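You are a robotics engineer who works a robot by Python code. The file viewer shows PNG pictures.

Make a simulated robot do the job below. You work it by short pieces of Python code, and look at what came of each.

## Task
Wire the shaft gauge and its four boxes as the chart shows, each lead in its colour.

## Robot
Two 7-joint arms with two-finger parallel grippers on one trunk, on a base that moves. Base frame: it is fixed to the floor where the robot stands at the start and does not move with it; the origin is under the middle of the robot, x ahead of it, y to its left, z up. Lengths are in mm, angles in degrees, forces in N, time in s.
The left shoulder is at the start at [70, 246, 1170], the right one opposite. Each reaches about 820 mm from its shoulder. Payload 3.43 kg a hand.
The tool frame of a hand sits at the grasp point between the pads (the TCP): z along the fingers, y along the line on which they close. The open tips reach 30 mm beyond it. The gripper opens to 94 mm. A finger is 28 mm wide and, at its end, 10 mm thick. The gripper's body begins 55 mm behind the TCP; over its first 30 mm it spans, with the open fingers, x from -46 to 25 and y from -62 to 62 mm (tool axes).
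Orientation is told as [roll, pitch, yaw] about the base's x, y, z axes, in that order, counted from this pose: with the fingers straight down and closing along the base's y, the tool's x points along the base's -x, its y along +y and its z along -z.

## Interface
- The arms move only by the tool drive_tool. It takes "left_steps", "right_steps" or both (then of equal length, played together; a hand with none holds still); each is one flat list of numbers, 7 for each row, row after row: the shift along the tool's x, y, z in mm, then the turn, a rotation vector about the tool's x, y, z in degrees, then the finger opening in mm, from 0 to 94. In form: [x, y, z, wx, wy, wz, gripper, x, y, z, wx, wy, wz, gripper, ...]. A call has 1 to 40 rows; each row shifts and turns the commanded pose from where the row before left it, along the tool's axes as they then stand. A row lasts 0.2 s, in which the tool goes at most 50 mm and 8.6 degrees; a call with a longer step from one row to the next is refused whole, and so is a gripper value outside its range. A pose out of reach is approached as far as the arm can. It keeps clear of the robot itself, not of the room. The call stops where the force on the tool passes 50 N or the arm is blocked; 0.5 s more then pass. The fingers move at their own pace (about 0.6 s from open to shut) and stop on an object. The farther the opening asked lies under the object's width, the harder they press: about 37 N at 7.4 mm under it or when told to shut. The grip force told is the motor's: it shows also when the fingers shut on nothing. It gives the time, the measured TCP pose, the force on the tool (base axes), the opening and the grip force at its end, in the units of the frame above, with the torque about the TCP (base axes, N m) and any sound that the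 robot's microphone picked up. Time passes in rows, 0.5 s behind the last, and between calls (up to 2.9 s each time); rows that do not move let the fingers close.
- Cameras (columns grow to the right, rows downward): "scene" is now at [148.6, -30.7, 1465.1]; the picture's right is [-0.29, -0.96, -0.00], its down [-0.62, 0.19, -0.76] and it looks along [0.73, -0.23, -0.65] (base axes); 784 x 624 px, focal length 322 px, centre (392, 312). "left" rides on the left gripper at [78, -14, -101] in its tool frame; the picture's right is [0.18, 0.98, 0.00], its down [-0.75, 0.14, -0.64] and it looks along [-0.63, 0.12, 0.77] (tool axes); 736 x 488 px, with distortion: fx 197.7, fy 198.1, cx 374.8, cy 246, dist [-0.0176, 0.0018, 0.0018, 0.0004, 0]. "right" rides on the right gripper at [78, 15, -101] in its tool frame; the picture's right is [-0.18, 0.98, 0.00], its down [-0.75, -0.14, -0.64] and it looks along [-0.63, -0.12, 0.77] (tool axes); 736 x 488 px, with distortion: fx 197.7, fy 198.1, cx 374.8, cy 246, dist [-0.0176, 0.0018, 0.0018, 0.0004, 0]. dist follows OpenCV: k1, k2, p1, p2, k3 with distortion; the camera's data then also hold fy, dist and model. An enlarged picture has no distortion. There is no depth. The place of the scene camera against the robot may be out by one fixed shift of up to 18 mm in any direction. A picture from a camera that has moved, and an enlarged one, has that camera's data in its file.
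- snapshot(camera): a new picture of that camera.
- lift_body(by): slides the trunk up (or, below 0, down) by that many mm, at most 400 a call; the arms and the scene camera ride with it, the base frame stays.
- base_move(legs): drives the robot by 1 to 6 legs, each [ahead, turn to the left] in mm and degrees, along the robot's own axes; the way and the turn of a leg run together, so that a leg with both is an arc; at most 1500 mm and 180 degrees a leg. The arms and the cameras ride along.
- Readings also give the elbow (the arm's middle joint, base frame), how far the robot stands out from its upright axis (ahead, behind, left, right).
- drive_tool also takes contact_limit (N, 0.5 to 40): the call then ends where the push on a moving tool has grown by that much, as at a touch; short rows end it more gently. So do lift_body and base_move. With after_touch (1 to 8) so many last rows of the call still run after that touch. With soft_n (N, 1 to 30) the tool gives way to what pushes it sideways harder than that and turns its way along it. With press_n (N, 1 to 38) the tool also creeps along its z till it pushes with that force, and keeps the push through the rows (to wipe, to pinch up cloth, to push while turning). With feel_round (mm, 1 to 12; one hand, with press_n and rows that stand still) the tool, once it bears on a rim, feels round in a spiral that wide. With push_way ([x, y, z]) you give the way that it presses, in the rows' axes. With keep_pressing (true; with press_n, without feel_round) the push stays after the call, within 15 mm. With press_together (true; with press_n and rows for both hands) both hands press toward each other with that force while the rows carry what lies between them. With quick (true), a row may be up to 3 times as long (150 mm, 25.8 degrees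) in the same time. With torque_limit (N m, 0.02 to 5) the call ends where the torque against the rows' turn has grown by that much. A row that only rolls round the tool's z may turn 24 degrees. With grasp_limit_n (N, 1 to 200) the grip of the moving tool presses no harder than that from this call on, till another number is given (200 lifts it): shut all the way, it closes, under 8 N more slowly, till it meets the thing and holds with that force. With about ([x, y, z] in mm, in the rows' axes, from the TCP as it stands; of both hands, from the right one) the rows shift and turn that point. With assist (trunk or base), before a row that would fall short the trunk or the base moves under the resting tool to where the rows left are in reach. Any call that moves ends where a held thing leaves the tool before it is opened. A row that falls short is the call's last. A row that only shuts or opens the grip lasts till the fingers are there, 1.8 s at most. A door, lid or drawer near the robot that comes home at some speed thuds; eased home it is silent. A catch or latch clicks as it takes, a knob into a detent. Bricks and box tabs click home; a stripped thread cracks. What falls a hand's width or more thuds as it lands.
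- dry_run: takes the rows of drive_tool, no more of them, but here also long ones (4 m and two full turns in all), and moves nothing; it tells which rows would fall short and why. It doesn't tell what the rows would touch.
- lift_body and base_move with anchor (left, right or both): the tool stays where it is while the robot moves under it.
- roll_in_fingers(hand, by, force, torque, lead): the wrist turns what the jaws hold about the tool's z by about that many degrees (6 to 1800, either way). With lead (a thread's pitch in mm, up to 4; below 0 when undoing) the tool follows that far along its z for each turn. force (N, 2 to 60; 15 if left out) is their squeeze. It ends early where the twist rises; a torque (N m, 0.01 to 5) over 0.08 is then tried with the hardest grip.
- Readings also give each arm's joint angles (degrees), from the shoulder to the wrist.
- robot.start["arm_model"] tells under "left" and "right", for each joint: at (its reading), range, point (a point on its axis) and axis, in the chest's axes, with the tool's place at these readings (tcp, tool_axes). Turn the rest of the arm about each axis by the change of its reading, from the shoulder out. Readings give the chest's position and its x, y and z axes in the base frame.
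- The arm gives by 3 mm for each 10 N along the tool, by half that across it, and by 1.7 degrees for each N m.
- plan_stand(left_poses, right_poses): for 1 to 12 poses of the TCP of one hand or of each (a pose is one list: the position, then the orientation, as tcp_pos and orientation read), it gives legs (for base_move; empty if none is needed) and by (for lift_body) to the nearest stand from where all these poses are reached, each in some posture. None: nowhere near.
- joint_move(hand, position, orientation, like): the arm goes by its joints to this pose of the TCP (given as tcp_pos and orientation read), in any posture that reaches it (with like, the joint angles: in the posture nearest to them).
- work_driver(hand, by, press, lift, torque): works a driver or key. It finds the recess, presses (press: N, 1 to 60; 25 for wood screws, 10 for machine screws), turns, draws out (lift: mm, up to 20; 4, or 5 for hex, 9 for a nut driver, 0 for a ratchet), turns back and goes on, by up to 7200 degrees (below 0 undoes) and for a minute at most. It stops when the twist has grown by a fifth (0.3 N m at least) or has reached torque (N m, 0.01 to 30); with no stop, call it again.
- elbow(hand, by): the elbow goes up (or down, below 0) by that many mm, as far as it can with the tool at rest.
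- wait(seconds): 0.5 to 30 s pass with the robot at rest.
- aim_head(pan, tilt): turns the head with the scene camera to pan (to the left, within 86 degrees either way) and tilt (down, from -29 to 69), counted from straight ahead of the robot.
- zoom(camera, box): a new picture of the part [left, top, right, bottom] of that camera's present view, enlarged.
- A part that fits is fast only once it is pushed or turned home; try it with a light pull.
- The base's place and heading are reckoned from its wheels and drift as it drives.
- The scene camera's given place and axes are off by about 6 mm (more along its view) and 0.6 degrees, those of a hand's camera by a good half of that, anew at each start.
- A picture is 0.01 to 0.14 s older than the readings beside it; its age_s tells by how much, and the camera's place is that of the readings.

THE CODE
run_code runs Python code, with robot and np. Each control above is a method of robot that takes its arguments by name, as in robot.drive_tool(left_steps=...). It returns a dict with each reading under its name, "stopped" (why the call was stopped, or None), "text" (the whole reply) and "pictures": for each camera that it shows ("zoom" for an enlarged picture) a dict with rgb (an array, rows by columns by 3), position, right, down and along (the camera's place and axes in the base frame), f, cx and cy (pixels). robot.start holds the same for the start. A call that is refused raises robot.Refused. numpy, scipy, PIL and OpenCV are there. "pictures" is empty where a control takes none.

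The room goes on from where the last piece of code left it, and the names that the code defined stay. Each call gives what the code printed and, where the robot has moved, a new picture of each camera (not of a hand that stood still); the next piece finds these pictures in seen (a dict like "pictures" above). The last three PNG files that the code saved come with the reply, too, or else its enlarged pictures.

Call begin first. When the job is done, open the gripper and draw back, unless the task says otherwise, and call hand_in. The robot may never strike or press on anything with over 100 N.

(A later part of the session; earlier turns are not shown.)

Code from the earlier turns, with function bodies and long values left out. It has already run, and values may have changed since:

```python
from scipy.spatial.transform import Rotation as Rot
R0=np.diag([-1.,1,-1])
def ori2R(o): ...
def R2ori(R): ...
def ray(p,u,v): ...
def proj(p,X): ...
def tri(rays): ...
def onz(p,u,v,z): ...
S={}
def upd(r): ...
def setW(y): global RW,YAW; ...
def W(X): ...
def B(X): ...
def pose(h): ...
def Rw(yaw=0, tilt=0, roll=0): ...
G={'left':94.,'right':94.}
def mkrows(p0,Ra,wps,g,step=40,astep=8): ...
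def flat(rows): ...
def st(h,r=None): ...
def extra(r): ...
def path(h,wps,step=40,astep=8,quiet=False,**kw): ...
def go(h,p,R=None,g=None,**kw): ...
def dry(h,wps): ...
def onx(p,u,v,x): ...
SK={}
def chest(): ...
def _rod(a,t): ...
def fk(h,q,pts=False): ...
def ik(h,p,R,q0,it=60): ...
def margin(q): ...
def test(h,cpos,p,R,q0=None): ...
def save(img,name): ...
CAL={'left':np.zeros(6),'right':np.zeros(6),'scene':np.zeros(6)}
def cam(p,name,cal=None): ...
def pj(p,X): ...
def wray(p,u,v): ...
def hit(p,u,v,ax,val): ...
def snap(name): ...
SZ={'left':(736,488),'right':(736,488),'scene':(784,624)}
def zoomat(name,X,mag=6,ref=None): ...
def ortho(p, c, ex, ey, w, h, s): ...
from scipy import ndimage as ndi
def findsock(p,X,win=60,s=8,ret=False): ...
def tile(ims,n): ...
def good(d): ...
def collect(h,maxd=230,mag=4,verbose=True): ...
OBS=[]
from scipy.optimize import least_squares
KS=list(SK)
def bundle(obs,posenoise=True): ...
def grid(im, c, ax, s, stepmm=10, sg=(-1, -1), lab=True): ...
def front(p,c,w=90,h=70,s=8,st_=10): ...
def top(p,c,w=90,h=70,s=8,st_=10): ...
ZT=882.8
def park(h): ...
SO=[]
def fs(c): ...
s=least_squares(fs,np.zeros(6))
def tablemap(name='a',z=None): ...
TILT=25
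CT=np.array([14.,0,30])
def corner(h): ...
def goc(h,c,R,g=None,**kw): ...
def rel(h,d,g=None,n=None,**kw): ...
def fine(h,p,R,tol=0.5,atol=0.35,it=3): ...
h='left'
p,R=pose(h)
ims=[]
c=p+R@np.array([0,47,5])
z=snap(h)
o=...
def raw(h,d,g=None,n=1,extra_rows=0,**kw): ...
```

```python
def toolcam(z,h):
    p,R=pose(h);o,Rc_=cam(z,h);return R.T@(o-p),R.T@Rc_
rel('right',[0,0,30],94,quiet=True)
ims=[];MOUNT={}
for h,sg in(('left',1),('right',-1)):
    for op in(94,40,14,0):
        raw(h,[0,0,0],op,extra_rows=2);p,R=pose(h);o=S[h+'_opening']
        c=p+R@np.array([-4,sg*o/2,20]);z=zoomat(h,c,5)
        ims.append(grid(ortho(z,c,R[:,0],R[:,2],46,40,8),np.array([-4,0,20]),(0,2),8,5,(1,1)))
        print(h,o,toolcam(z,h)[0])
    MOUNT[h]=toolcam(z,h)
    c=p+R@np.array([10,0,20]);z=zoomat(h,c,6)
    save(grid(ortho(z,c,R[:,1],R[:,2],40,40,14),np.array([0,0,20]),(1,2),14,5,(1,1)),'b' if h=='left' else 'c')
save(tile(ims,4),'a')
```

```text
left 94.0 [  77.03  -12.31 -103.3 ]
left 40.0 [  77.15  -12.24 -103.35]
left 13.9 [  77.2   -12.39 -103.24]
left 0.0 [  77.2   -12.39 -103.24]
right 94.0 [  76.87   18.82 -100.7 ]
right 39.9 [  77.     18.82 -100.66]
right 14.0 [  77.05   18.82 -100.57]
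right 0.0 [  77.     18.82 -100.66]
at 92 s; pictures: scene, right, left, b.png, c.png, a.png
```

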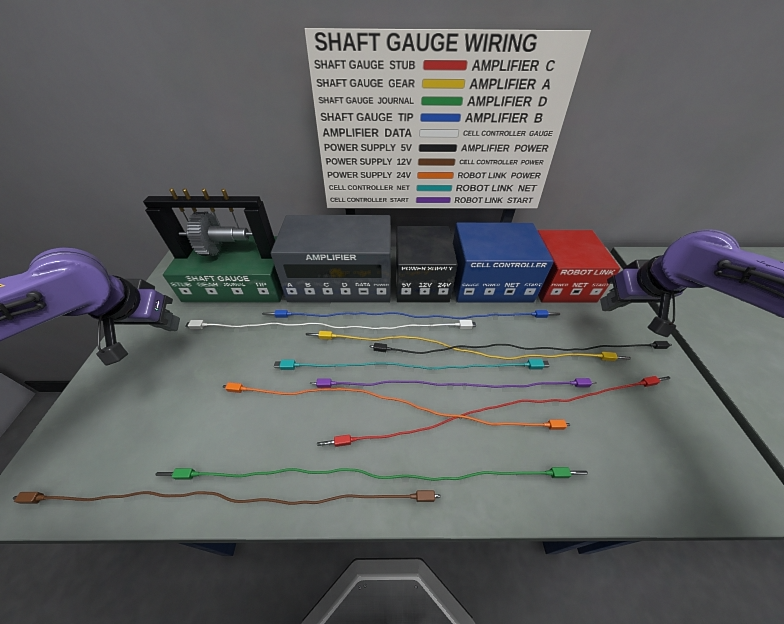

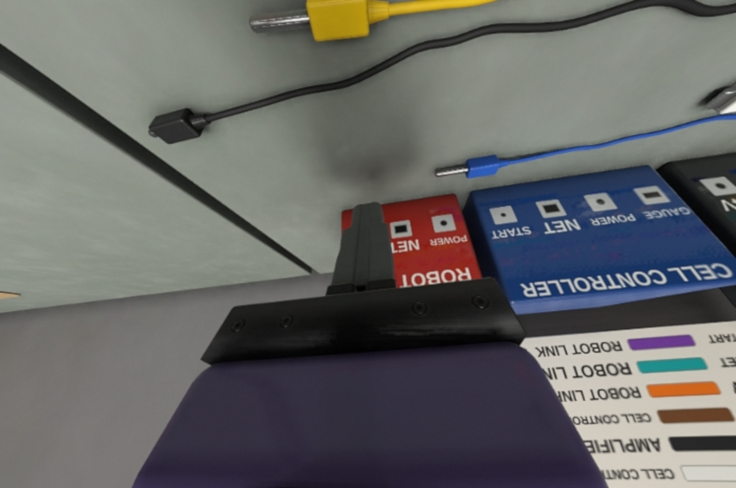

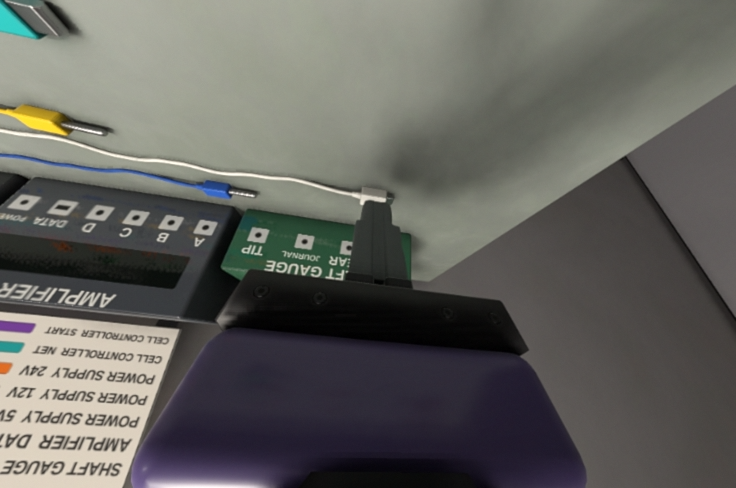

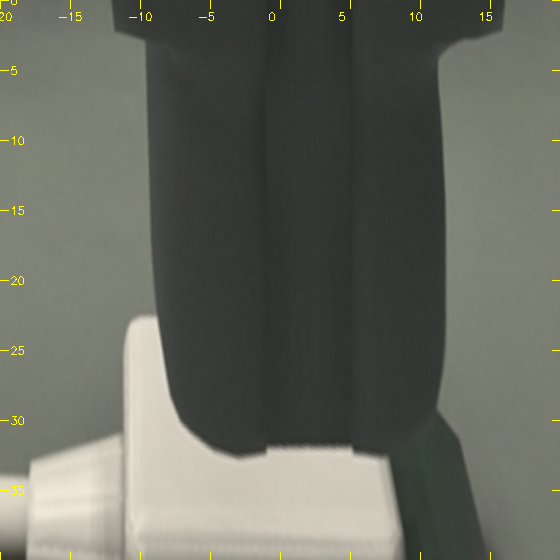

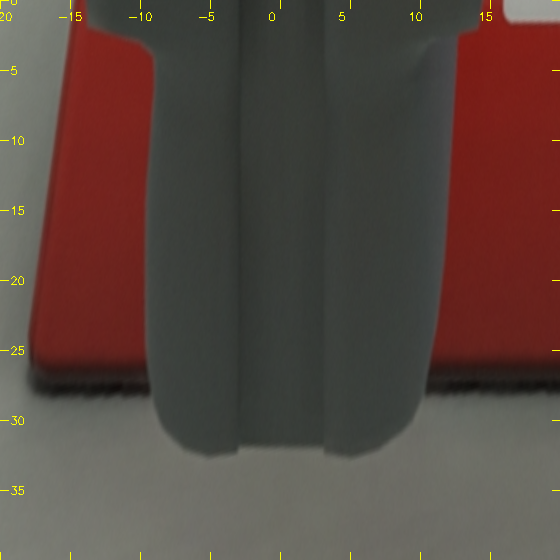

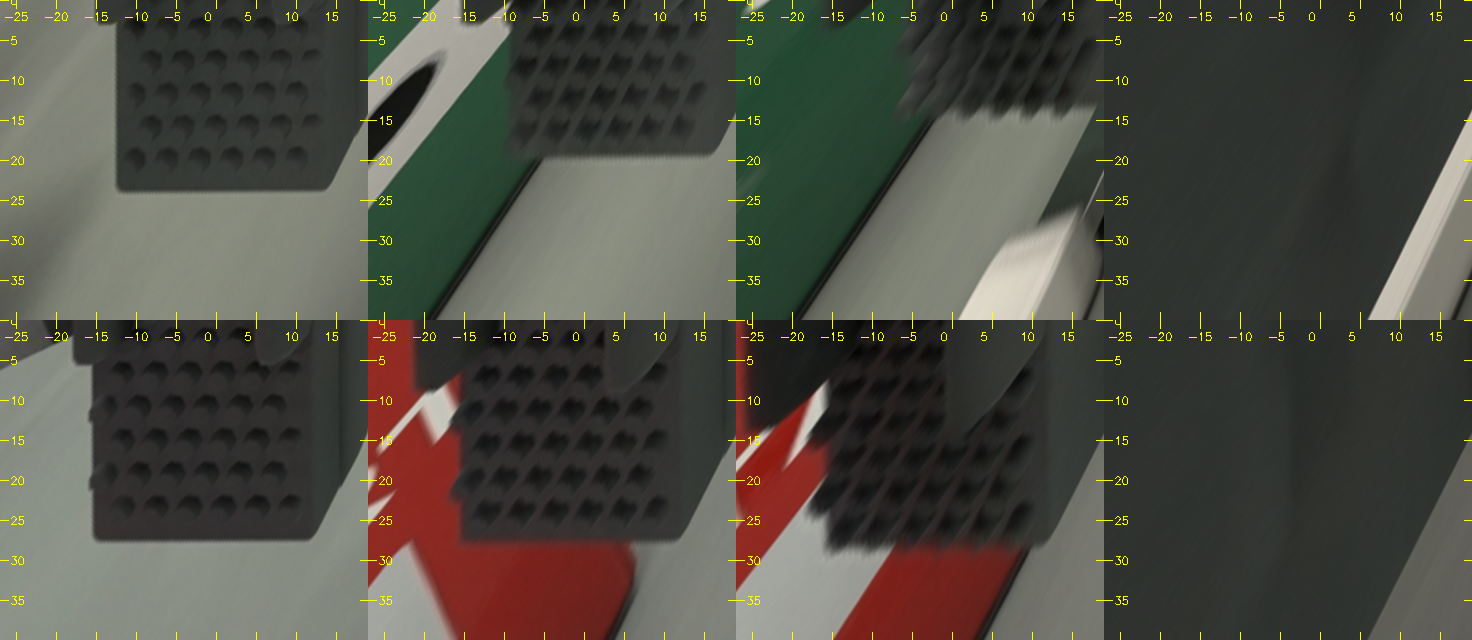

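```python
h='left'
raw(h,[0,0,0],94,extra_rows=2)
p0=pose(h)[0];c0=None;cum=np.zeros(3)
for d in [[0,0,0],[0,1,0],[0,1,0],[0,1,0],[0,-1,0],[0,-1,0],[0,-1,0],[0,0,-1],[0,0,-1],[0,0,-1],[0,0,3],[0,5,0],[0,-5,0]]:
    r=raw(h,d);cum+=d
    z=zoomat(h,SK['STUB'],5);o,Rc_=cam(z,h);dd=findsock(z,SK['STUB'],win=40,s=6)
    if c0 is None:c0=o
    pr=r['pictures'].get(h)
    print(cum,'tcp',pose(h)[0]-p0,'cam',o-c0,'camcall',None if pr is None else cam(pr,h)[0]-c0,'sock',(dd['X']-SK['STUB'])[1:],'rot',np.degrees(Rot.from_matrix(pose(h)[1].T@Rc_@MOUNT[h][1].T).as_rotvec()))
save(np.zeros((8,8,3),np.uint8),'a')
```

```text
[0. 0. 0.] tcp [ 0.03 -0.1   0.  ] cam [0. 0. 0.] camcall None sock [1.71 0.06] rot [0.01 0.01 0.  ]
[0. 1. 0.] tcp [-0.34  3.77  0.  ] cam [1.72 0.85 0.2 ] camcall None sock [0.5  0.33] rot [-0.03 -0.04 -0.06]
[0. 2. 0.] tcp [-2.06  4.6  -1.6 ] cam [-1.21  1.2   1.  ] camcall None sock [-0.18 -0.62] rot [-0.02 -0.06  0.01]
[0. 3. 0.] tcp [-0.75  5.11  0.5 ] cam [0.21 4.05 0.4 ] camcall None sock [ 2.22 -0.72] rot [ 0.05 -0.01  0.05]
[0. 2. 0.] tcp [-0.6   4.63  0.3 ] cam [-0.71  2.29 -0.3 ] camcall None sock [ 0.36 -1.86] rot [0.09 0.01 0.04]
[0. 1. 0.] tcp [-0.15  3.51 -2.  ] cam [ 1.61  1.23 -0.1 ] camcall None sock [ 0.35 -0.23] rot [-0.01 -0.01  0.07]
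[0. 0. 0.] tcp [-0.36  0.83 -0.1 ] cam [-0.24 -0.91 -1.1 ] camcall None sock [ 0.61 -0.96] rot [-0.01  0.05  0.07]
[ 0.  0. -1.] tcp [ 0.23  1.96 -0.6 ] cam [ 0.05 -0.51 -1.6 ] camcall None sock [ 0.91 -1.11] rot [ 0.04  0.01 -0.  ]
[ 0.  0. -2.] tcp [-0.97  0.43 -2.9 ] cam [ 0.28 -0.55 -2.  ] camcall None sock [ 0.85 -0.73] rot [-0.04  0.05  0.1 ]
[ 0.  0. -3.] tcp [-0.07  2.6  -3.6 ] cam [ 0.08 -0.92 -2.4 ] camcall None sock [ 0.14 -0.22] rot [0.09 0.03 0.06]
[0. 0. 0.] tcp [-0.31  1.68 -1.1 ] cam [ 1.43 -1.23 -0.8 ] camcall None sock [-0.13 -0.09] rot [ 0.05  0.05 -0.01]
[0. 5. 0.] tcp [0.53 7.39 0.5 ] cam [1.1  5.58 0.3 ] camcall None sock [ 2.42 -0.79] rot [-0.12  0.12 -0.  ]
[0. 0. 0.] tcp [-0.07  2.6  -1.4 ] cam [ 1.22 -0.56 -0.4 ] camcall None sock [-0.01 -1.05] rot [ 0.03  0.03 -0.02]
at 100 s; pictures: scene, left, a.png
```

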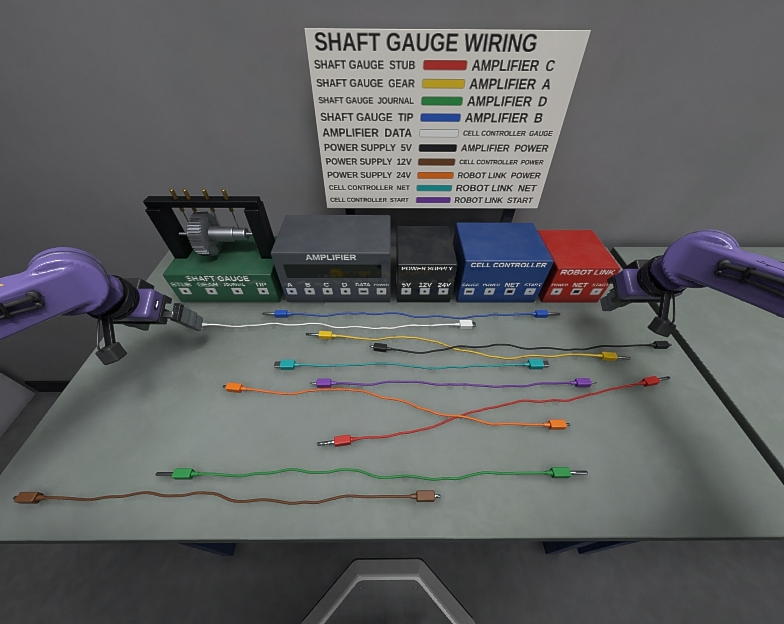

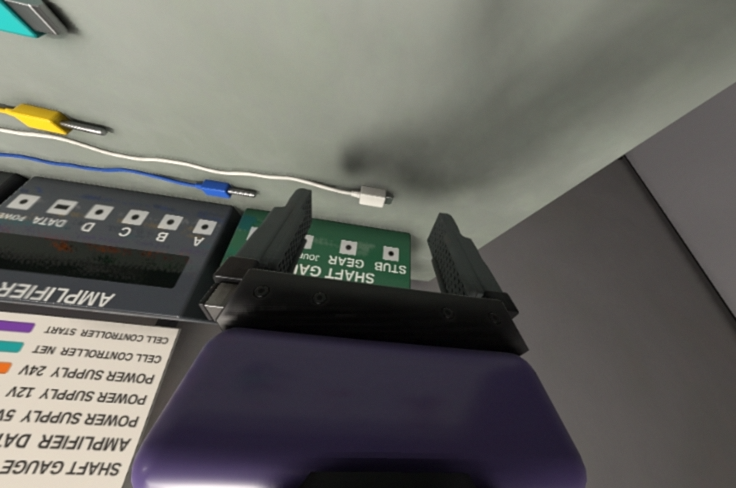

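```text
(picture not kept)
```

```python
import inspect
def bundle(obs,sp=0.7,sr=0.06):
    ts=sorted(set((o['h'],o['t']) for o in obs));ti={t:i for i,t in enumerate(ts)}
    base=[cam(o['p'],o['h'],np.zeros(6)) for o in obs]
    O=np.array([b[0] for b in base]);RR=np.array([b[1] for b in base]);XY=np.array([o['xy'] for o in obs])
    hi=np.array([o['h']=='right' for o in obs]).astype(int);ki=np.array([KS.index(o['k']) for o in obs]);vi=np.array([ti[(o['h'],o['t'])] for o in obs])
    X0=np.array([SK[k] for k in KS])
    def f(x):
        C=x[:12].reshape(2,6);X=x[12:72].reshape(20,3);N=x[72:].reshape(-1,6)
        c=C[hi]+N[vi]
        d=np.einsum('nji,nj->ni',RR,X[ki]-O)-c[:,:3]
        d=Rot.from_rotvec(np.radians(c[:,3:])).inv().apply(d)
        e=(d[:,:2]/d[:,2:]-XY)/0.0002
        A=np.c_[np.ones(20),X[:,1]];lx=X[:,0]-A@np.linalg.lstsq(A,X[:,0],rcond=None)[0]
        return np.r_[e.ravel(),(C/np.array([4,4,4,.5,.5,.5])).ravel(),((X-X0)/30).ravel(),(N/np.array([sp]*3+[sr]*3)).ravel(),(X[:,2]-X[:,2].mean())/0.1,lx/0.1]
    x0=np.r_[CAL['left'],CAL['right'],X0.ravel(),np.zeros(6*len(ts))]
    s=least_squares(f,x0,loss='soft_l1',f_scale=3)
    cov=np.linalg.inv(s.jac.T@s.jac);sd=np.sqrt(np.diag(cov))
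    print('rms',np.sqrt(np.mean(s.fun[:2*len(obs)]**2)),'n',len(obs))
    print(s.x[:12].reshape(2,6));print(sd[:12].reshape(2,6));print('pose noise',s.x[72:].reshape(-1,6).std(0))
    return s.x[:12].reshape(2,6),s.x[12:72].reshape(20,3),sd[12:72].reshape(20,3)
C2,X2,sd=bundle(OBS)
print((X2-np.array([SK[k] for k in KS])).T)
print(X2.T)
print(np.polyfit(X2[:,1],X2[:,0],1))
```

```text
rms 0.2884286467007811 n 85
[[ 0.29  0.62 -1.22  0.24 -0.16 -0.31]
 [ 2.71 -0.38  1.07  0.27  0.17 -0.39]]
[[0.68 0.78 0.65 0.08 0.07 0.03]
 [0.59 0.77 0.62 0.06 0.07 0.04]]
pose noise [0.49 0.51 0.36 0.02 0.04 0.06]
[[-0.31 -0.14 -0.15 -0.19 -0.22 -0.19 -0.07 -0.08 -0.01  0.14  0.27  0.07  0.07  0.25  0.23  0.3   0.34 -0.05  0.85  1.11]
 [ 0.31  0.2   0.05  0.01  0.01  0.04  0.02  0.16  0.2   0.21  0.36  0.28  0.26  0.37  0.29  0.27  0.24  0.42  0.   -0.25]
 [-0.6  -0.58 -0.48 -0.31 -0.18 -0.1  -0.04  0.02  0.08  0.15  0.13  0.24  0.26  0.09  0.06  0.   -0.08  0.03 -0.41 -0.55]]
[[ 984.47  984.51  984.51  984.58  984.69  984.71  984.8   984.79  984.87  984.91  984.94  984.99  985.04  984.97  985.12  985.17  985.27  985.34
   985.35  985.39]
 [ 371.28  311.51  251.74  191.95  126.32   84.78   43.19    1.59  -40.08  -81.6  -139.   -182.25 -225.57 -285.94 -333.41 -380.92 -428.46 -490.69
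  -537.46 -584.36]
 [ 922.06  922.05  922.08  922.06  922.05  922.04  922.04  922.02  922.    922.03  922.03  922.03  922.02  922.05  922.05  922.05  922.01  922.06
   922.07  922.07]]
[ -0.  984.8]
at 100 s; pictures: none, as the robot has not moved
```

```python
CAL['left']=C2[0].copy();CAL['right']=C2[1].copy()
for k,x in zip(KS,X2): SK[k]=x.copy()
rng=np.random.default_rng(0)
acc={'left':[],'right':[]}
for i in range(16):
    rv=rng.normal(size=3)*2 if i%2==0 else -rv
    row=[0,0,(-2 if i%2==0 else 2),*rv,0]
    upd(robot.drive_tool(left_steps=flat([row,[0]*7]),right_steps=flat([row,[0]*7])))
    for h in acc: acc[h].append(toolcam(snap(h),h))
G={'left':0.,'right':0.}
for h in acc:
    o=np.array([a[0] for a in acc[h]]);rs=Rot.from_matrix([a[1] for a in acc[h]]);m=rs.mean()
    print(h,o.mean(0),o.std(0),np.degrees((rs*m.inv()).as_rotvec()).std(0));MOUNT[h]=(o.mean(0),m.as_matrix());print(m.as_matrix().T.round(4).tolist())
_cam=cam
def cam(p,name,cal=None):
    if cal is None and 'o' in p: return p['o'],p['Rc']
    return _cam(p,name,cal)
def reading(h): return W(S[h+'_tcp_pos']), RW.T@ori2R(S[h+'_orientation'])
EST={h:dict(p=reading(h)[0],R=reading(h)[1],v=1.0,vr=0.05,fresh=True) for h in acc}
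def pose(h): return EST[h]['p'].copy(),EST[h]['R'].copy()
def fuse(h,p=None,vp=1.,R=None,vr=0.04):
    E=EST[h]
    if p is not None:
        if np.linalg.norm(p-E['p'])>4.5*np.sqrt(E['v']+vp)+1: E['v']=25.
        k=E['v']/(E['v']+vp);E['p']=E['p']+k*(p-E['p']);E['v']*=1-k
    if R is not None:
        rv=Rot.from_matrix(E['R'].T@R).as_rotvec()
        if np.degrees(np.linalg.norm(rv))>1.2: E['vr']=4.
        k=E['vr']/(E['vr']+vr);E['R']=E['R']@Rot.from_rotvec(k*rv).as_matrix();E['vr']*=1-k
def tag(p,name):
    p['name']=name
    if name in EST:
        E=EST[name];Mo,Mr=MOUNT[name]
        if E['fresh']:
            o,Rc_=_cam(p,name);R=Rc_@Mr.T
            fuse(name,R=R,vr=0.006);fuse(name,o-E['R']@Mo,0.45);E['fresh']=False
        p['o']=E['p']+E['R']@Mo;p['Rc']=E['R']@Mr;p['tp']=E['p'].copy();p['tR']=E['R'].copy()
    return p
def snap(name): return tag(robot.snapshot(camera=name)['pictures'][name],name)
def zoomat(name,X,mag=6,ref=None):
    ref=snap(name) if ref is None else ref
    u,v=pj(ref,np.array(X,float));w,h=SZ[name];hw=w/mag/2;hh=h/mag/2
    if not(0<=u<=w and 0<=v<=h): return None
    u=np.clip(u,hw,w-hw);v=np.clip(v,hh,h-hh)
    return tag(robot.zoom(camera=name,box=[float(u-hw),float(v-hh),float(u+hw),float(v+hh)])['pictures']['zoom'],name)
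LOG=[]
def drive(h,rows,**kw):
    r=upd(robot.drive_tool(**{h+'_steps':flat(rows)},**kw));E=EST[h];p0=E['p'].copy();L=0;A=0
    LOG.append(r['text'])
    for w in rows:
        E['p']=E['p']+E['R']@np.array(w[:3]);E['R']=E['R']@Rot.from_rotvec(np.radians(w[3:6])).as_matrix();L+=np.linalg.norm(w[:3]);A+=np.linalg.norm(w[3:6])
    G[h]=rows[-1][6]
    pr,Rr=reading(h);E['v']+=0.01+(0.006*L)**2+(0.02*A)**2;E['vr']+=0.001+(0.004*A)**2+(0.0005*L)**2
    if 'out of reach' in r['text'] or any(k in kw for k in('press_n','soft_n')):
        E['p']=pr;E['v']=1.;E['R']=Rr;E['vr']=0.05
    elif r['stopped']:
        d=E['p']-p0
        if A<1 and np.linalg.norm(d)>0 and np.linalg.norm(np.cross(pr-p0,d/np.linalg.norm(d)))<4:
            d/=np.linalg.norm(d);E['p']=p0+d*((pr-p0)@d);E['v']+=0.5
        else: E['p']=pr;E['v']=1.;E['R']=Rr;E['vr']=0.05
    elif L+A>1.5: fuse(h,pr,1.0,Rr if A>1 else None)
    if L+A>0.8: E['fresh']=True
    for l in r['text'].split('\n'):
        if l.split(':')[0] not in robot.start and 'joints allow' not in l: print('   >>',l)
    return r
def path(h,wps,step=35,astep=7,quiet=False,**kw):
    p,R=pose(h);rows=mkrows(p,R,wps,G[h],step,astep)
    for i in range(0,len(rows),40):
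        r=drive(h,rows[i:i+40],**kw)
        if r['stopped']: break
    if not quiet: st(h)
    return r
def raw(h,d,g=None,n=1,extra_rows=0,**kw):
    p,R=pose(h);g=G[h] if g is None else g
    return drive(h,[list(R.T@np.array(d,float)/n)+[0,0,0,g]]*n+[[0,0,0,0,0,0,g]]*extra_rows,**kw)
CT=np.array([12.2,0,29.3])
def st(h,r=None):
    p,R=pose(h);e=Rot.from_matrix(R@R0.T).as_euler('xyz',degrees=True)
    print(h,'corner',p+R@CT,'d_read',reading(h)[0]-p,'rpy',e,'F',W(S[h+'_contact_force']),'M',W(S[h+'_moment']),'op',S[h+'_opening'],'gf',S[h+'_grasp_force'],'t',S['time_s'])
ims=[]
for h in acc:
    snap(h);p,R=pose(h);c=p+R@np.array([12.2,0,20]);z=zoomat(h,c,6)
    ims.append(grid(ortho(z,c,R[:,1],R[:,2],30,40,16),np.array([0,0,20]),(1,2),16,2,(1,1)))
save(tile(ims,2),'a')
```

```text
left [  77.39  -14.69 -102.6 ] [0.59 0.88 0.82] [0.06 0.06 0.1 ]
[[0.1863, 0.9825, 0.0053], [-0.755, 0.1466, -0.6391], [-0.6287, 0.1151, 0.7691]]
right [  76.52   17.97 -100.06] [0.59 0.59 0.87] [0.08 0.09 0.07]
[[-0.1777, 0.9841, 0.0021], [-0.7576, -0.1354, -0.6386], [-0.6281, -0.1151, 0.7696]]
at 115 s; pictures: scene, left, a.png
```

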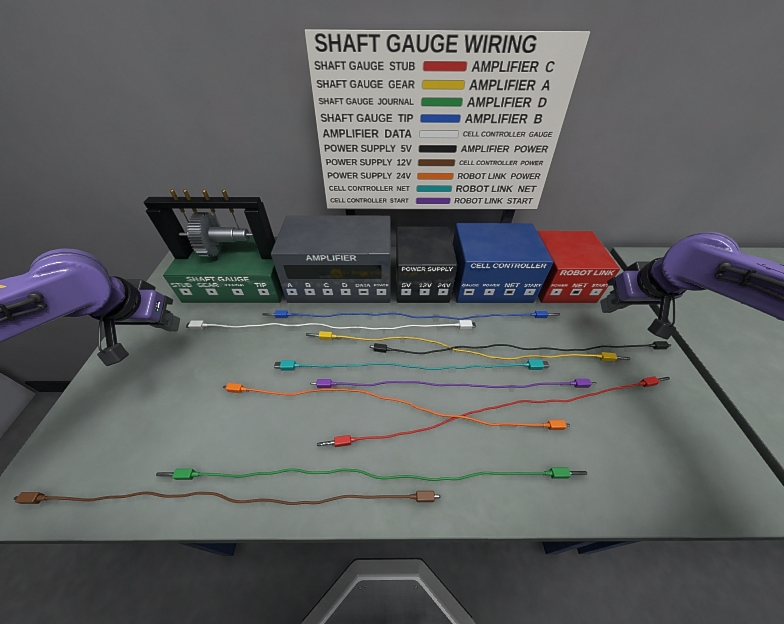

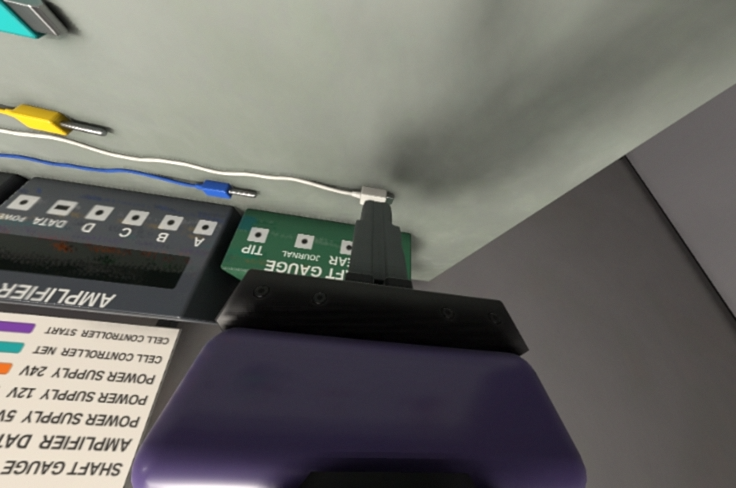

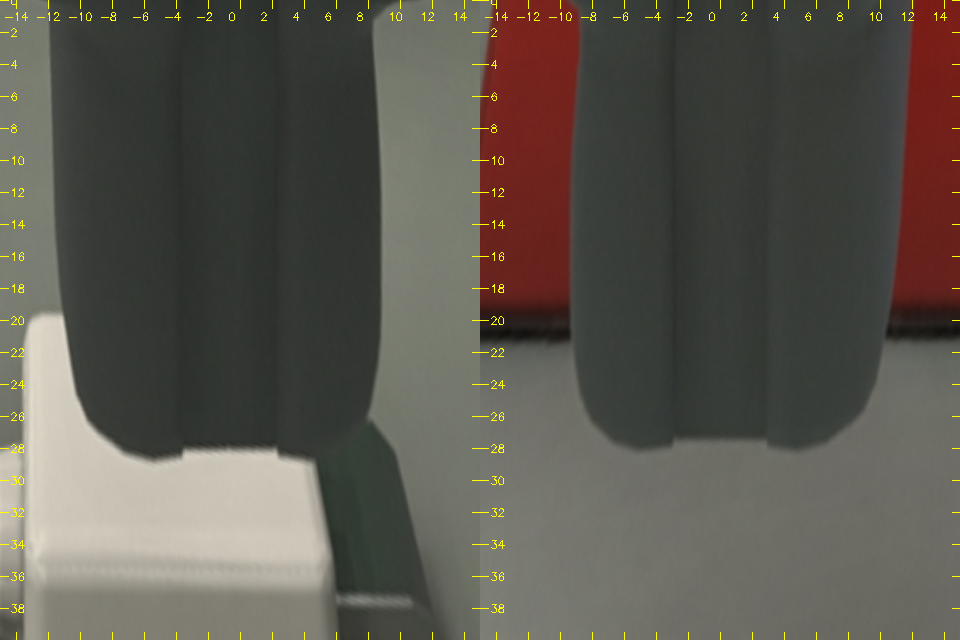

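```python
MOUNT['left']=(MOUNT['left'][0]+[0,0.65,0],MOUNT['left'][1]);MOUNT['right']=(MOUNT['right'][0]+[0,0,0.6],MOUNT['right'][1])
CT=np.array([12.2,0,28.7]);ZT=882.
def locate(h,maxn=5,verbose=True,maxd=170,skip=()):
    ref=snap(h);o,Rc_=cam(ref,h);rs=[];names=[]
    for k in sorted(SK,key=lambda k:abs(SK[k][1]-o[1])):
        X=SK[k]
        if k in skip or k in USED: continue
        u,v=pj(ref,X)
        if not(40<u<696 and 30<v<275) or abs(X[1]-o[1])>maxd: continue
        p=zoomat(h,X,5,ref)
        if p is None: continue
        d=findsock(p,X,win=44,s=6)
        if good(d) and d['off']<0.45:
            dd=d['X']-o;rs.append((X,dd/np.linalg.norm(dd)));names.append((k,(d['X']-X)[1:].round(2).tolist()))
        if len(rs)>=maxn: break
    if not rs:
        print('no sockets');return None
    A=np.eye(3)/max(EST[h]['v'],0.5);b=A@o
    for X,d in rs:
        M=(np.eye(3)-np.outer(d,d))/0.12**2;A+=M;b+=M@X
    on=np.linalg.solve(A,b);EST[h]['p']=EST[h]['p']+on-o;EST[h]['v']=0.03
    if verbose: print('locate',h,on-o,names,'res',[round(float(np.linalg.norm(np.cross(X-on,d))),2) for X,d in rs])
    return on-o
USED=set()
goc('left',[921,150,915],Rw(0,35),50);locate('left')
goc('right',[921,-455,915],Rw(0,35),50);locate('right')
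ims=[]
for h,c in(('left',[935,150,ZT+12]),('right',[935,-455,ZT+12])):
    c=np.array(c,float);ims.append(top(zoomat(h,c,2.5),c,110,100,6))
    ims.append(top(zoomat('scene',c,6),c,110,100,6))
save(tile(ims,2),'a')
```

```text
left corner [920.85 151.02 916.57] d_read [-0.08  0.61  0.92] rpy [ -0.06 -34.97   0.12] F [ 0.44 -0.07  0.6 ] M [-0.02 -0.01 -0.02] op 49.8 gf 0.0 t 116.5
locate left [ 0.86  0.18 -0.83] [('C', [-0.61, 0.5]), ('JOURNAL', [0.36, 0.57]), ('D', [-0.82, 0.55])] res [0.03, 0.04, 0.03]
right corner [ 920.05 -453.87  915.04] d_read [-1.18  1.39  0.05] rpy [  0.04 -35.    -0.  ] F [0.51 0.05 0.2 ] M [-0.03 -0.01 -0.02] op 49.8 gf 0.1 t 118.0
locate right [ 0.6  -0.03  0.82] [('CNET', [0.26, -0.96]), ('CPOW', [0.36, -0.95]), ('RSTART', [-0.53, -1.23]), ('GAUGE', [0.39, -0.93])] res [0.08, 0.06, 0.21, 0.11]
at 118 s; pictures: scene, right, left, a.png
```

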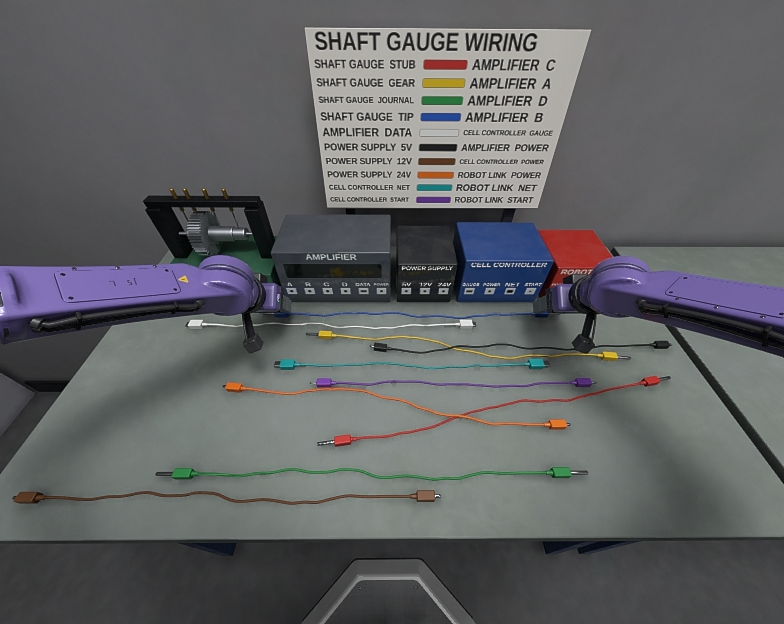

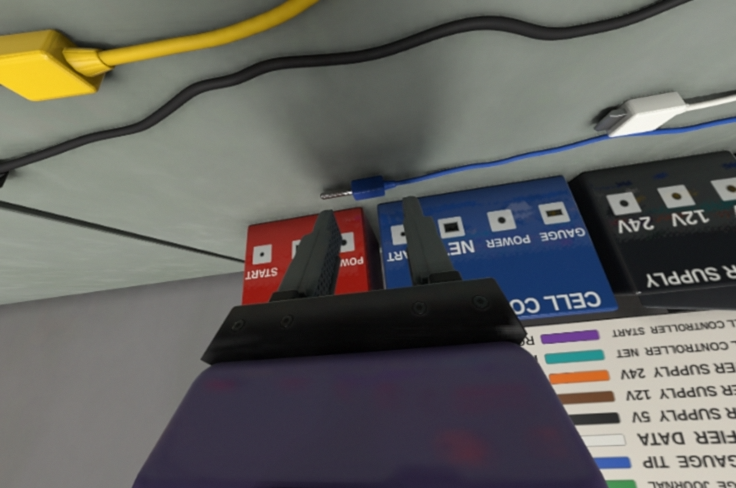

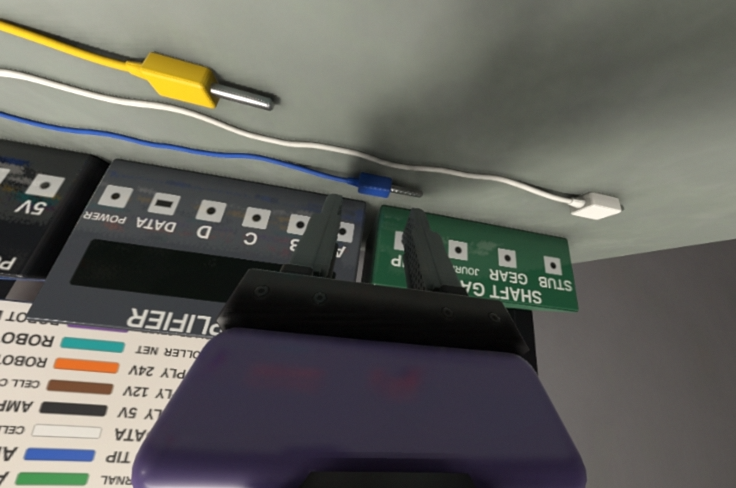

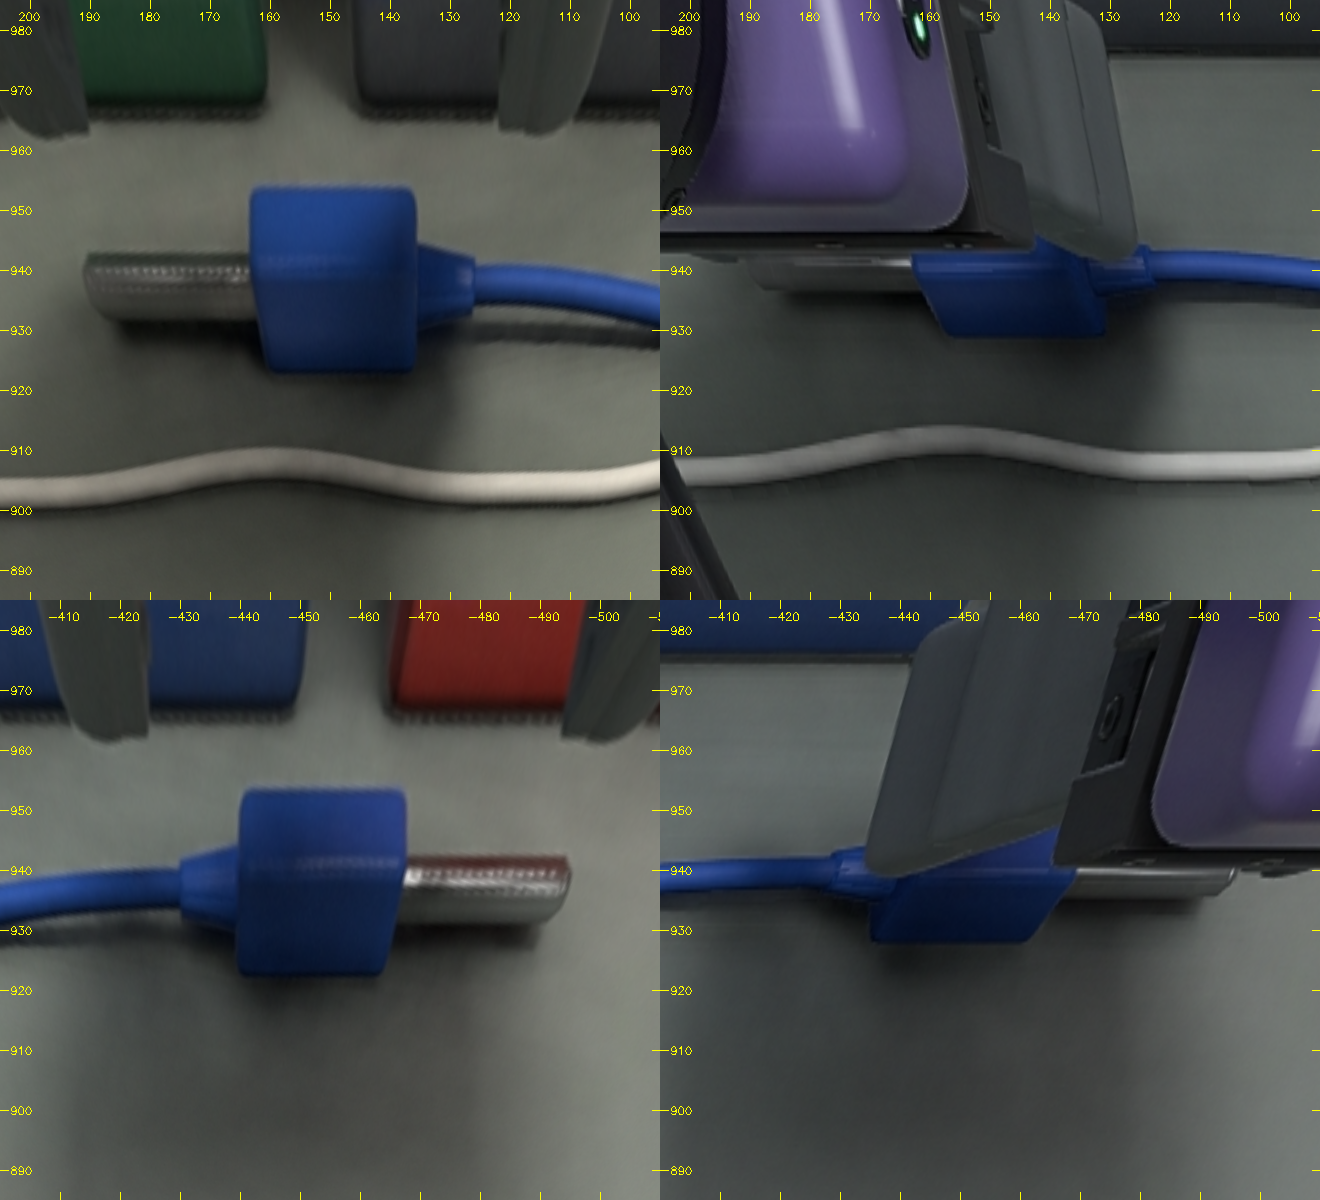

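```python
R=Rw(0,35)
goc('left',[925,150,895],R,50,quiet=True)
goc('left',[925,150,883],R,contact_limit=3,step=3)
goc('left',[890,150,883],R,contact_limit=4,step=5)
goc('left',[893,150,905],R,quiet=True)
goc('left',[958,150,905],R,44,contact_limit=4,step=5)
goc('left',[958,150,883.5],R,contact_limit=3,step=3)
goc('left',[933,150,883.5],R,contact_limit=4,step=4)
goc('left',[936,150,900],R,quiet=True);goc('left',[905,150,925],R,quiet=True)
goc('right',[958,-453.5,905],R,44,contact_limit=4,step=5)
goc('right',[958,-453.5,883.5],R,contact_limit=3,step=3)
goc('right',[922,-453.5,883.5],R,contact_limit=4,step=4)
goc('right',[925,-453.5,900],R,quiet=True);goc('right',[895,-453.5,925],R,quiet=True)
ims=[]
for h,c in(('left',[920,150,ZT+12]),('right',[915,-455,ZT+12])):
    c=np.array(c,float);ims.append(top(zoomat(h,c,2.2),c,110,100,6))
save(tile(ims,2),'a')
```

```text
left corner [924.88 150.   883.06] d_read [-1.81  0.05  0.84] rpy [ -0. -35.   0.] F [ 0.24 -0.45  1.7 ] M [-0.04 -0.01  0.06] op 49.8 gf 0.1 t 120.1
   >> stopped in row 3 (left hand): the force on the tool changed by as much as was asked; the commanded pose now lies on the row's line, as far along as the tool got
left corner [922.22 150.   883.05] d_read [ 0.    0.1  -0.36] rpy [ -0. -35.   0.] F [-0.16 -0.15  0.  ] M [ 0.    0.02 -0.03] op 49.8 gf 0.1 t 121.1
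left corner [957.72 149.51 905.  ] d_read [-0.49 -0.87 -0.  ] rpy [ -0. -35.   0.] F [0.46 0.88 0.5 ] M [-0.02 -0.02 -0.01] op 43.7 gf 0.0 t 125.3
left corner [958.03 150.43 883.53] d_read [0.08 1.1  0.07] rpy [ -0. -35.   0.] F [ 0.06 -0.19  0.5 ] M [0.   0.02 0.07] op 43.7 gf 0.0 t 127.4
left corner [933.11 150.48 883.19] d_read [ 0.34  1.54 -1.  ] rpy [ -0. -35.   0.] F [-0.02  0.73  0.5 ] M [-0.02 -0.02 -0.04] op 43.9 gf 0.1 t 129.3
right corner [ 957.98 -453.31  905.04] d_read [-0.19  1.93  0.45] rpy [  0. -35.  -0.] F [-0.1  -0.03 -0.4 ] M [-0.02  0.02  0.  ] op 43.8 gf 0.1 t 133.5
right corner [ 958.03 -453.44  883.47] d_read [ 0.24  0.53 -0.28] rpy [  0. -35.  -0.] F [-0.17 -0.47 -0.4 ] M [ 0.05 -0.   -0.01] op 43.8 gf 0.1 t 135.6
right corner [ 922.04 -453.34  883.61] d_read [0.25 0.97 0.68] rpy [  0. -35.  -0.] F [0.8  0.46 0.6 ] M [ 0.02  0.01 -0.03] op 43.8 gf 0.0 t 138.1
at 140 s; pictures: scene, right, left, a.png
```

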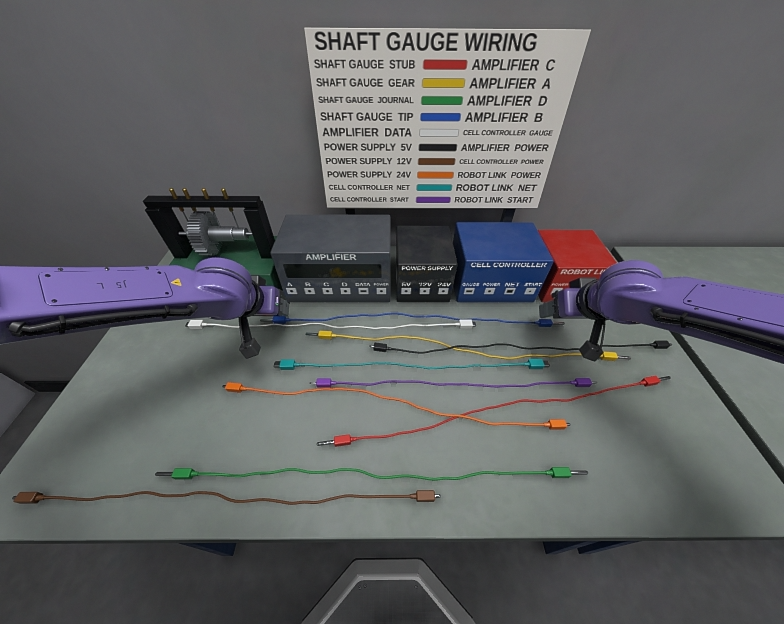

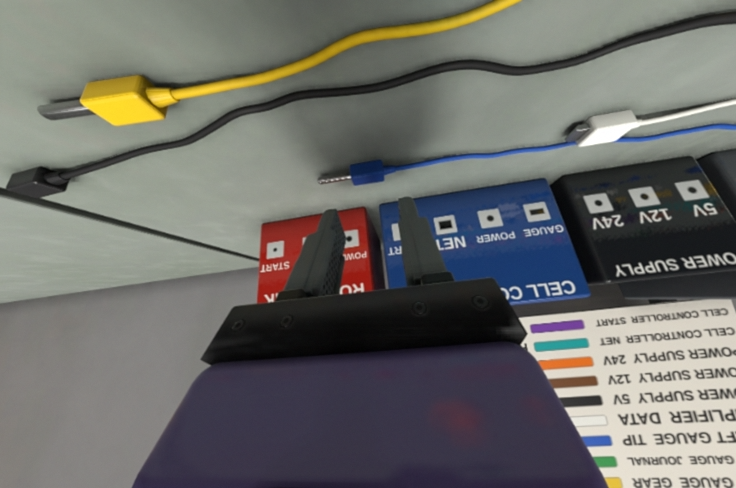

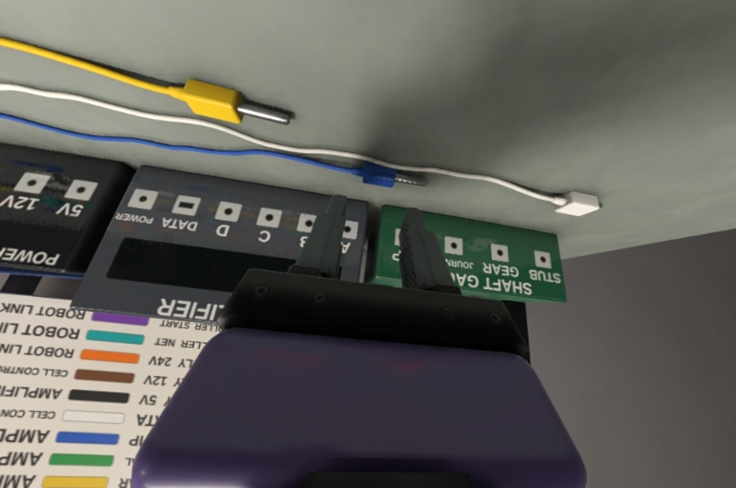

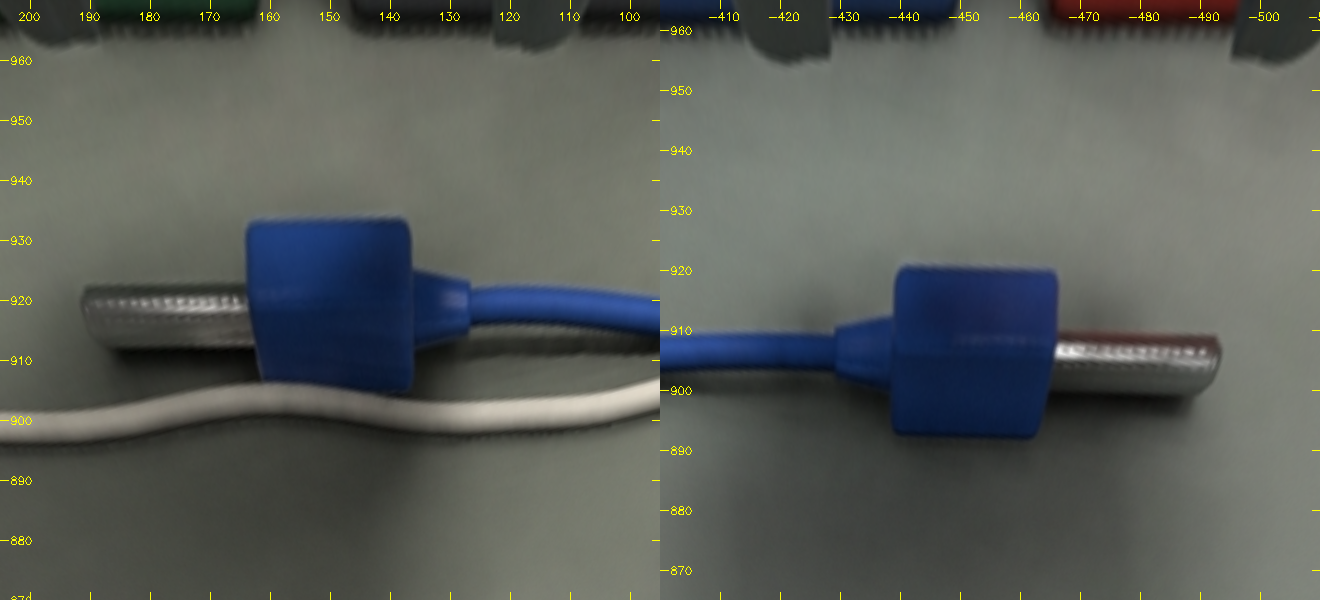

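```python
R=Rw(0,35)
goc('left',[922,208,900],R,0,quiet=True)
goc('left',[922,208,883.8],R,contact_limit=3,step=3)
goc('left',[876,208,883.8],R,contact_limit=5,step=5)
goc('left',[879,208,900],R,quiet=True);goc('left',[880,170,925],R,30,quiet=True)
c=np.array([900,170,ZT+12]);save(top(zoomat('left',c,1.5),c,220,120,5),'a')
```

```text
left corner [921.79 207.78 883.66] d_read [-0.81 -0.88 -0.56] rpy [ -0. -35.   0.] F [-0.13  0.07  0.1 ] M [ 0.02  0.03 -0.02] op 0.3 gf 28.8 t 142.5
left corner [876.17 208.14 884.11] d_read [0.6  0.5  1.08] rpy [ -0. -35.   0.] F [0.14 0.88 0.1 ] M [-0.03 -0.02  0.02] op 0.3 gf 28.6 t 145.2
at 147 s; pictures: scene, left, a.png
```

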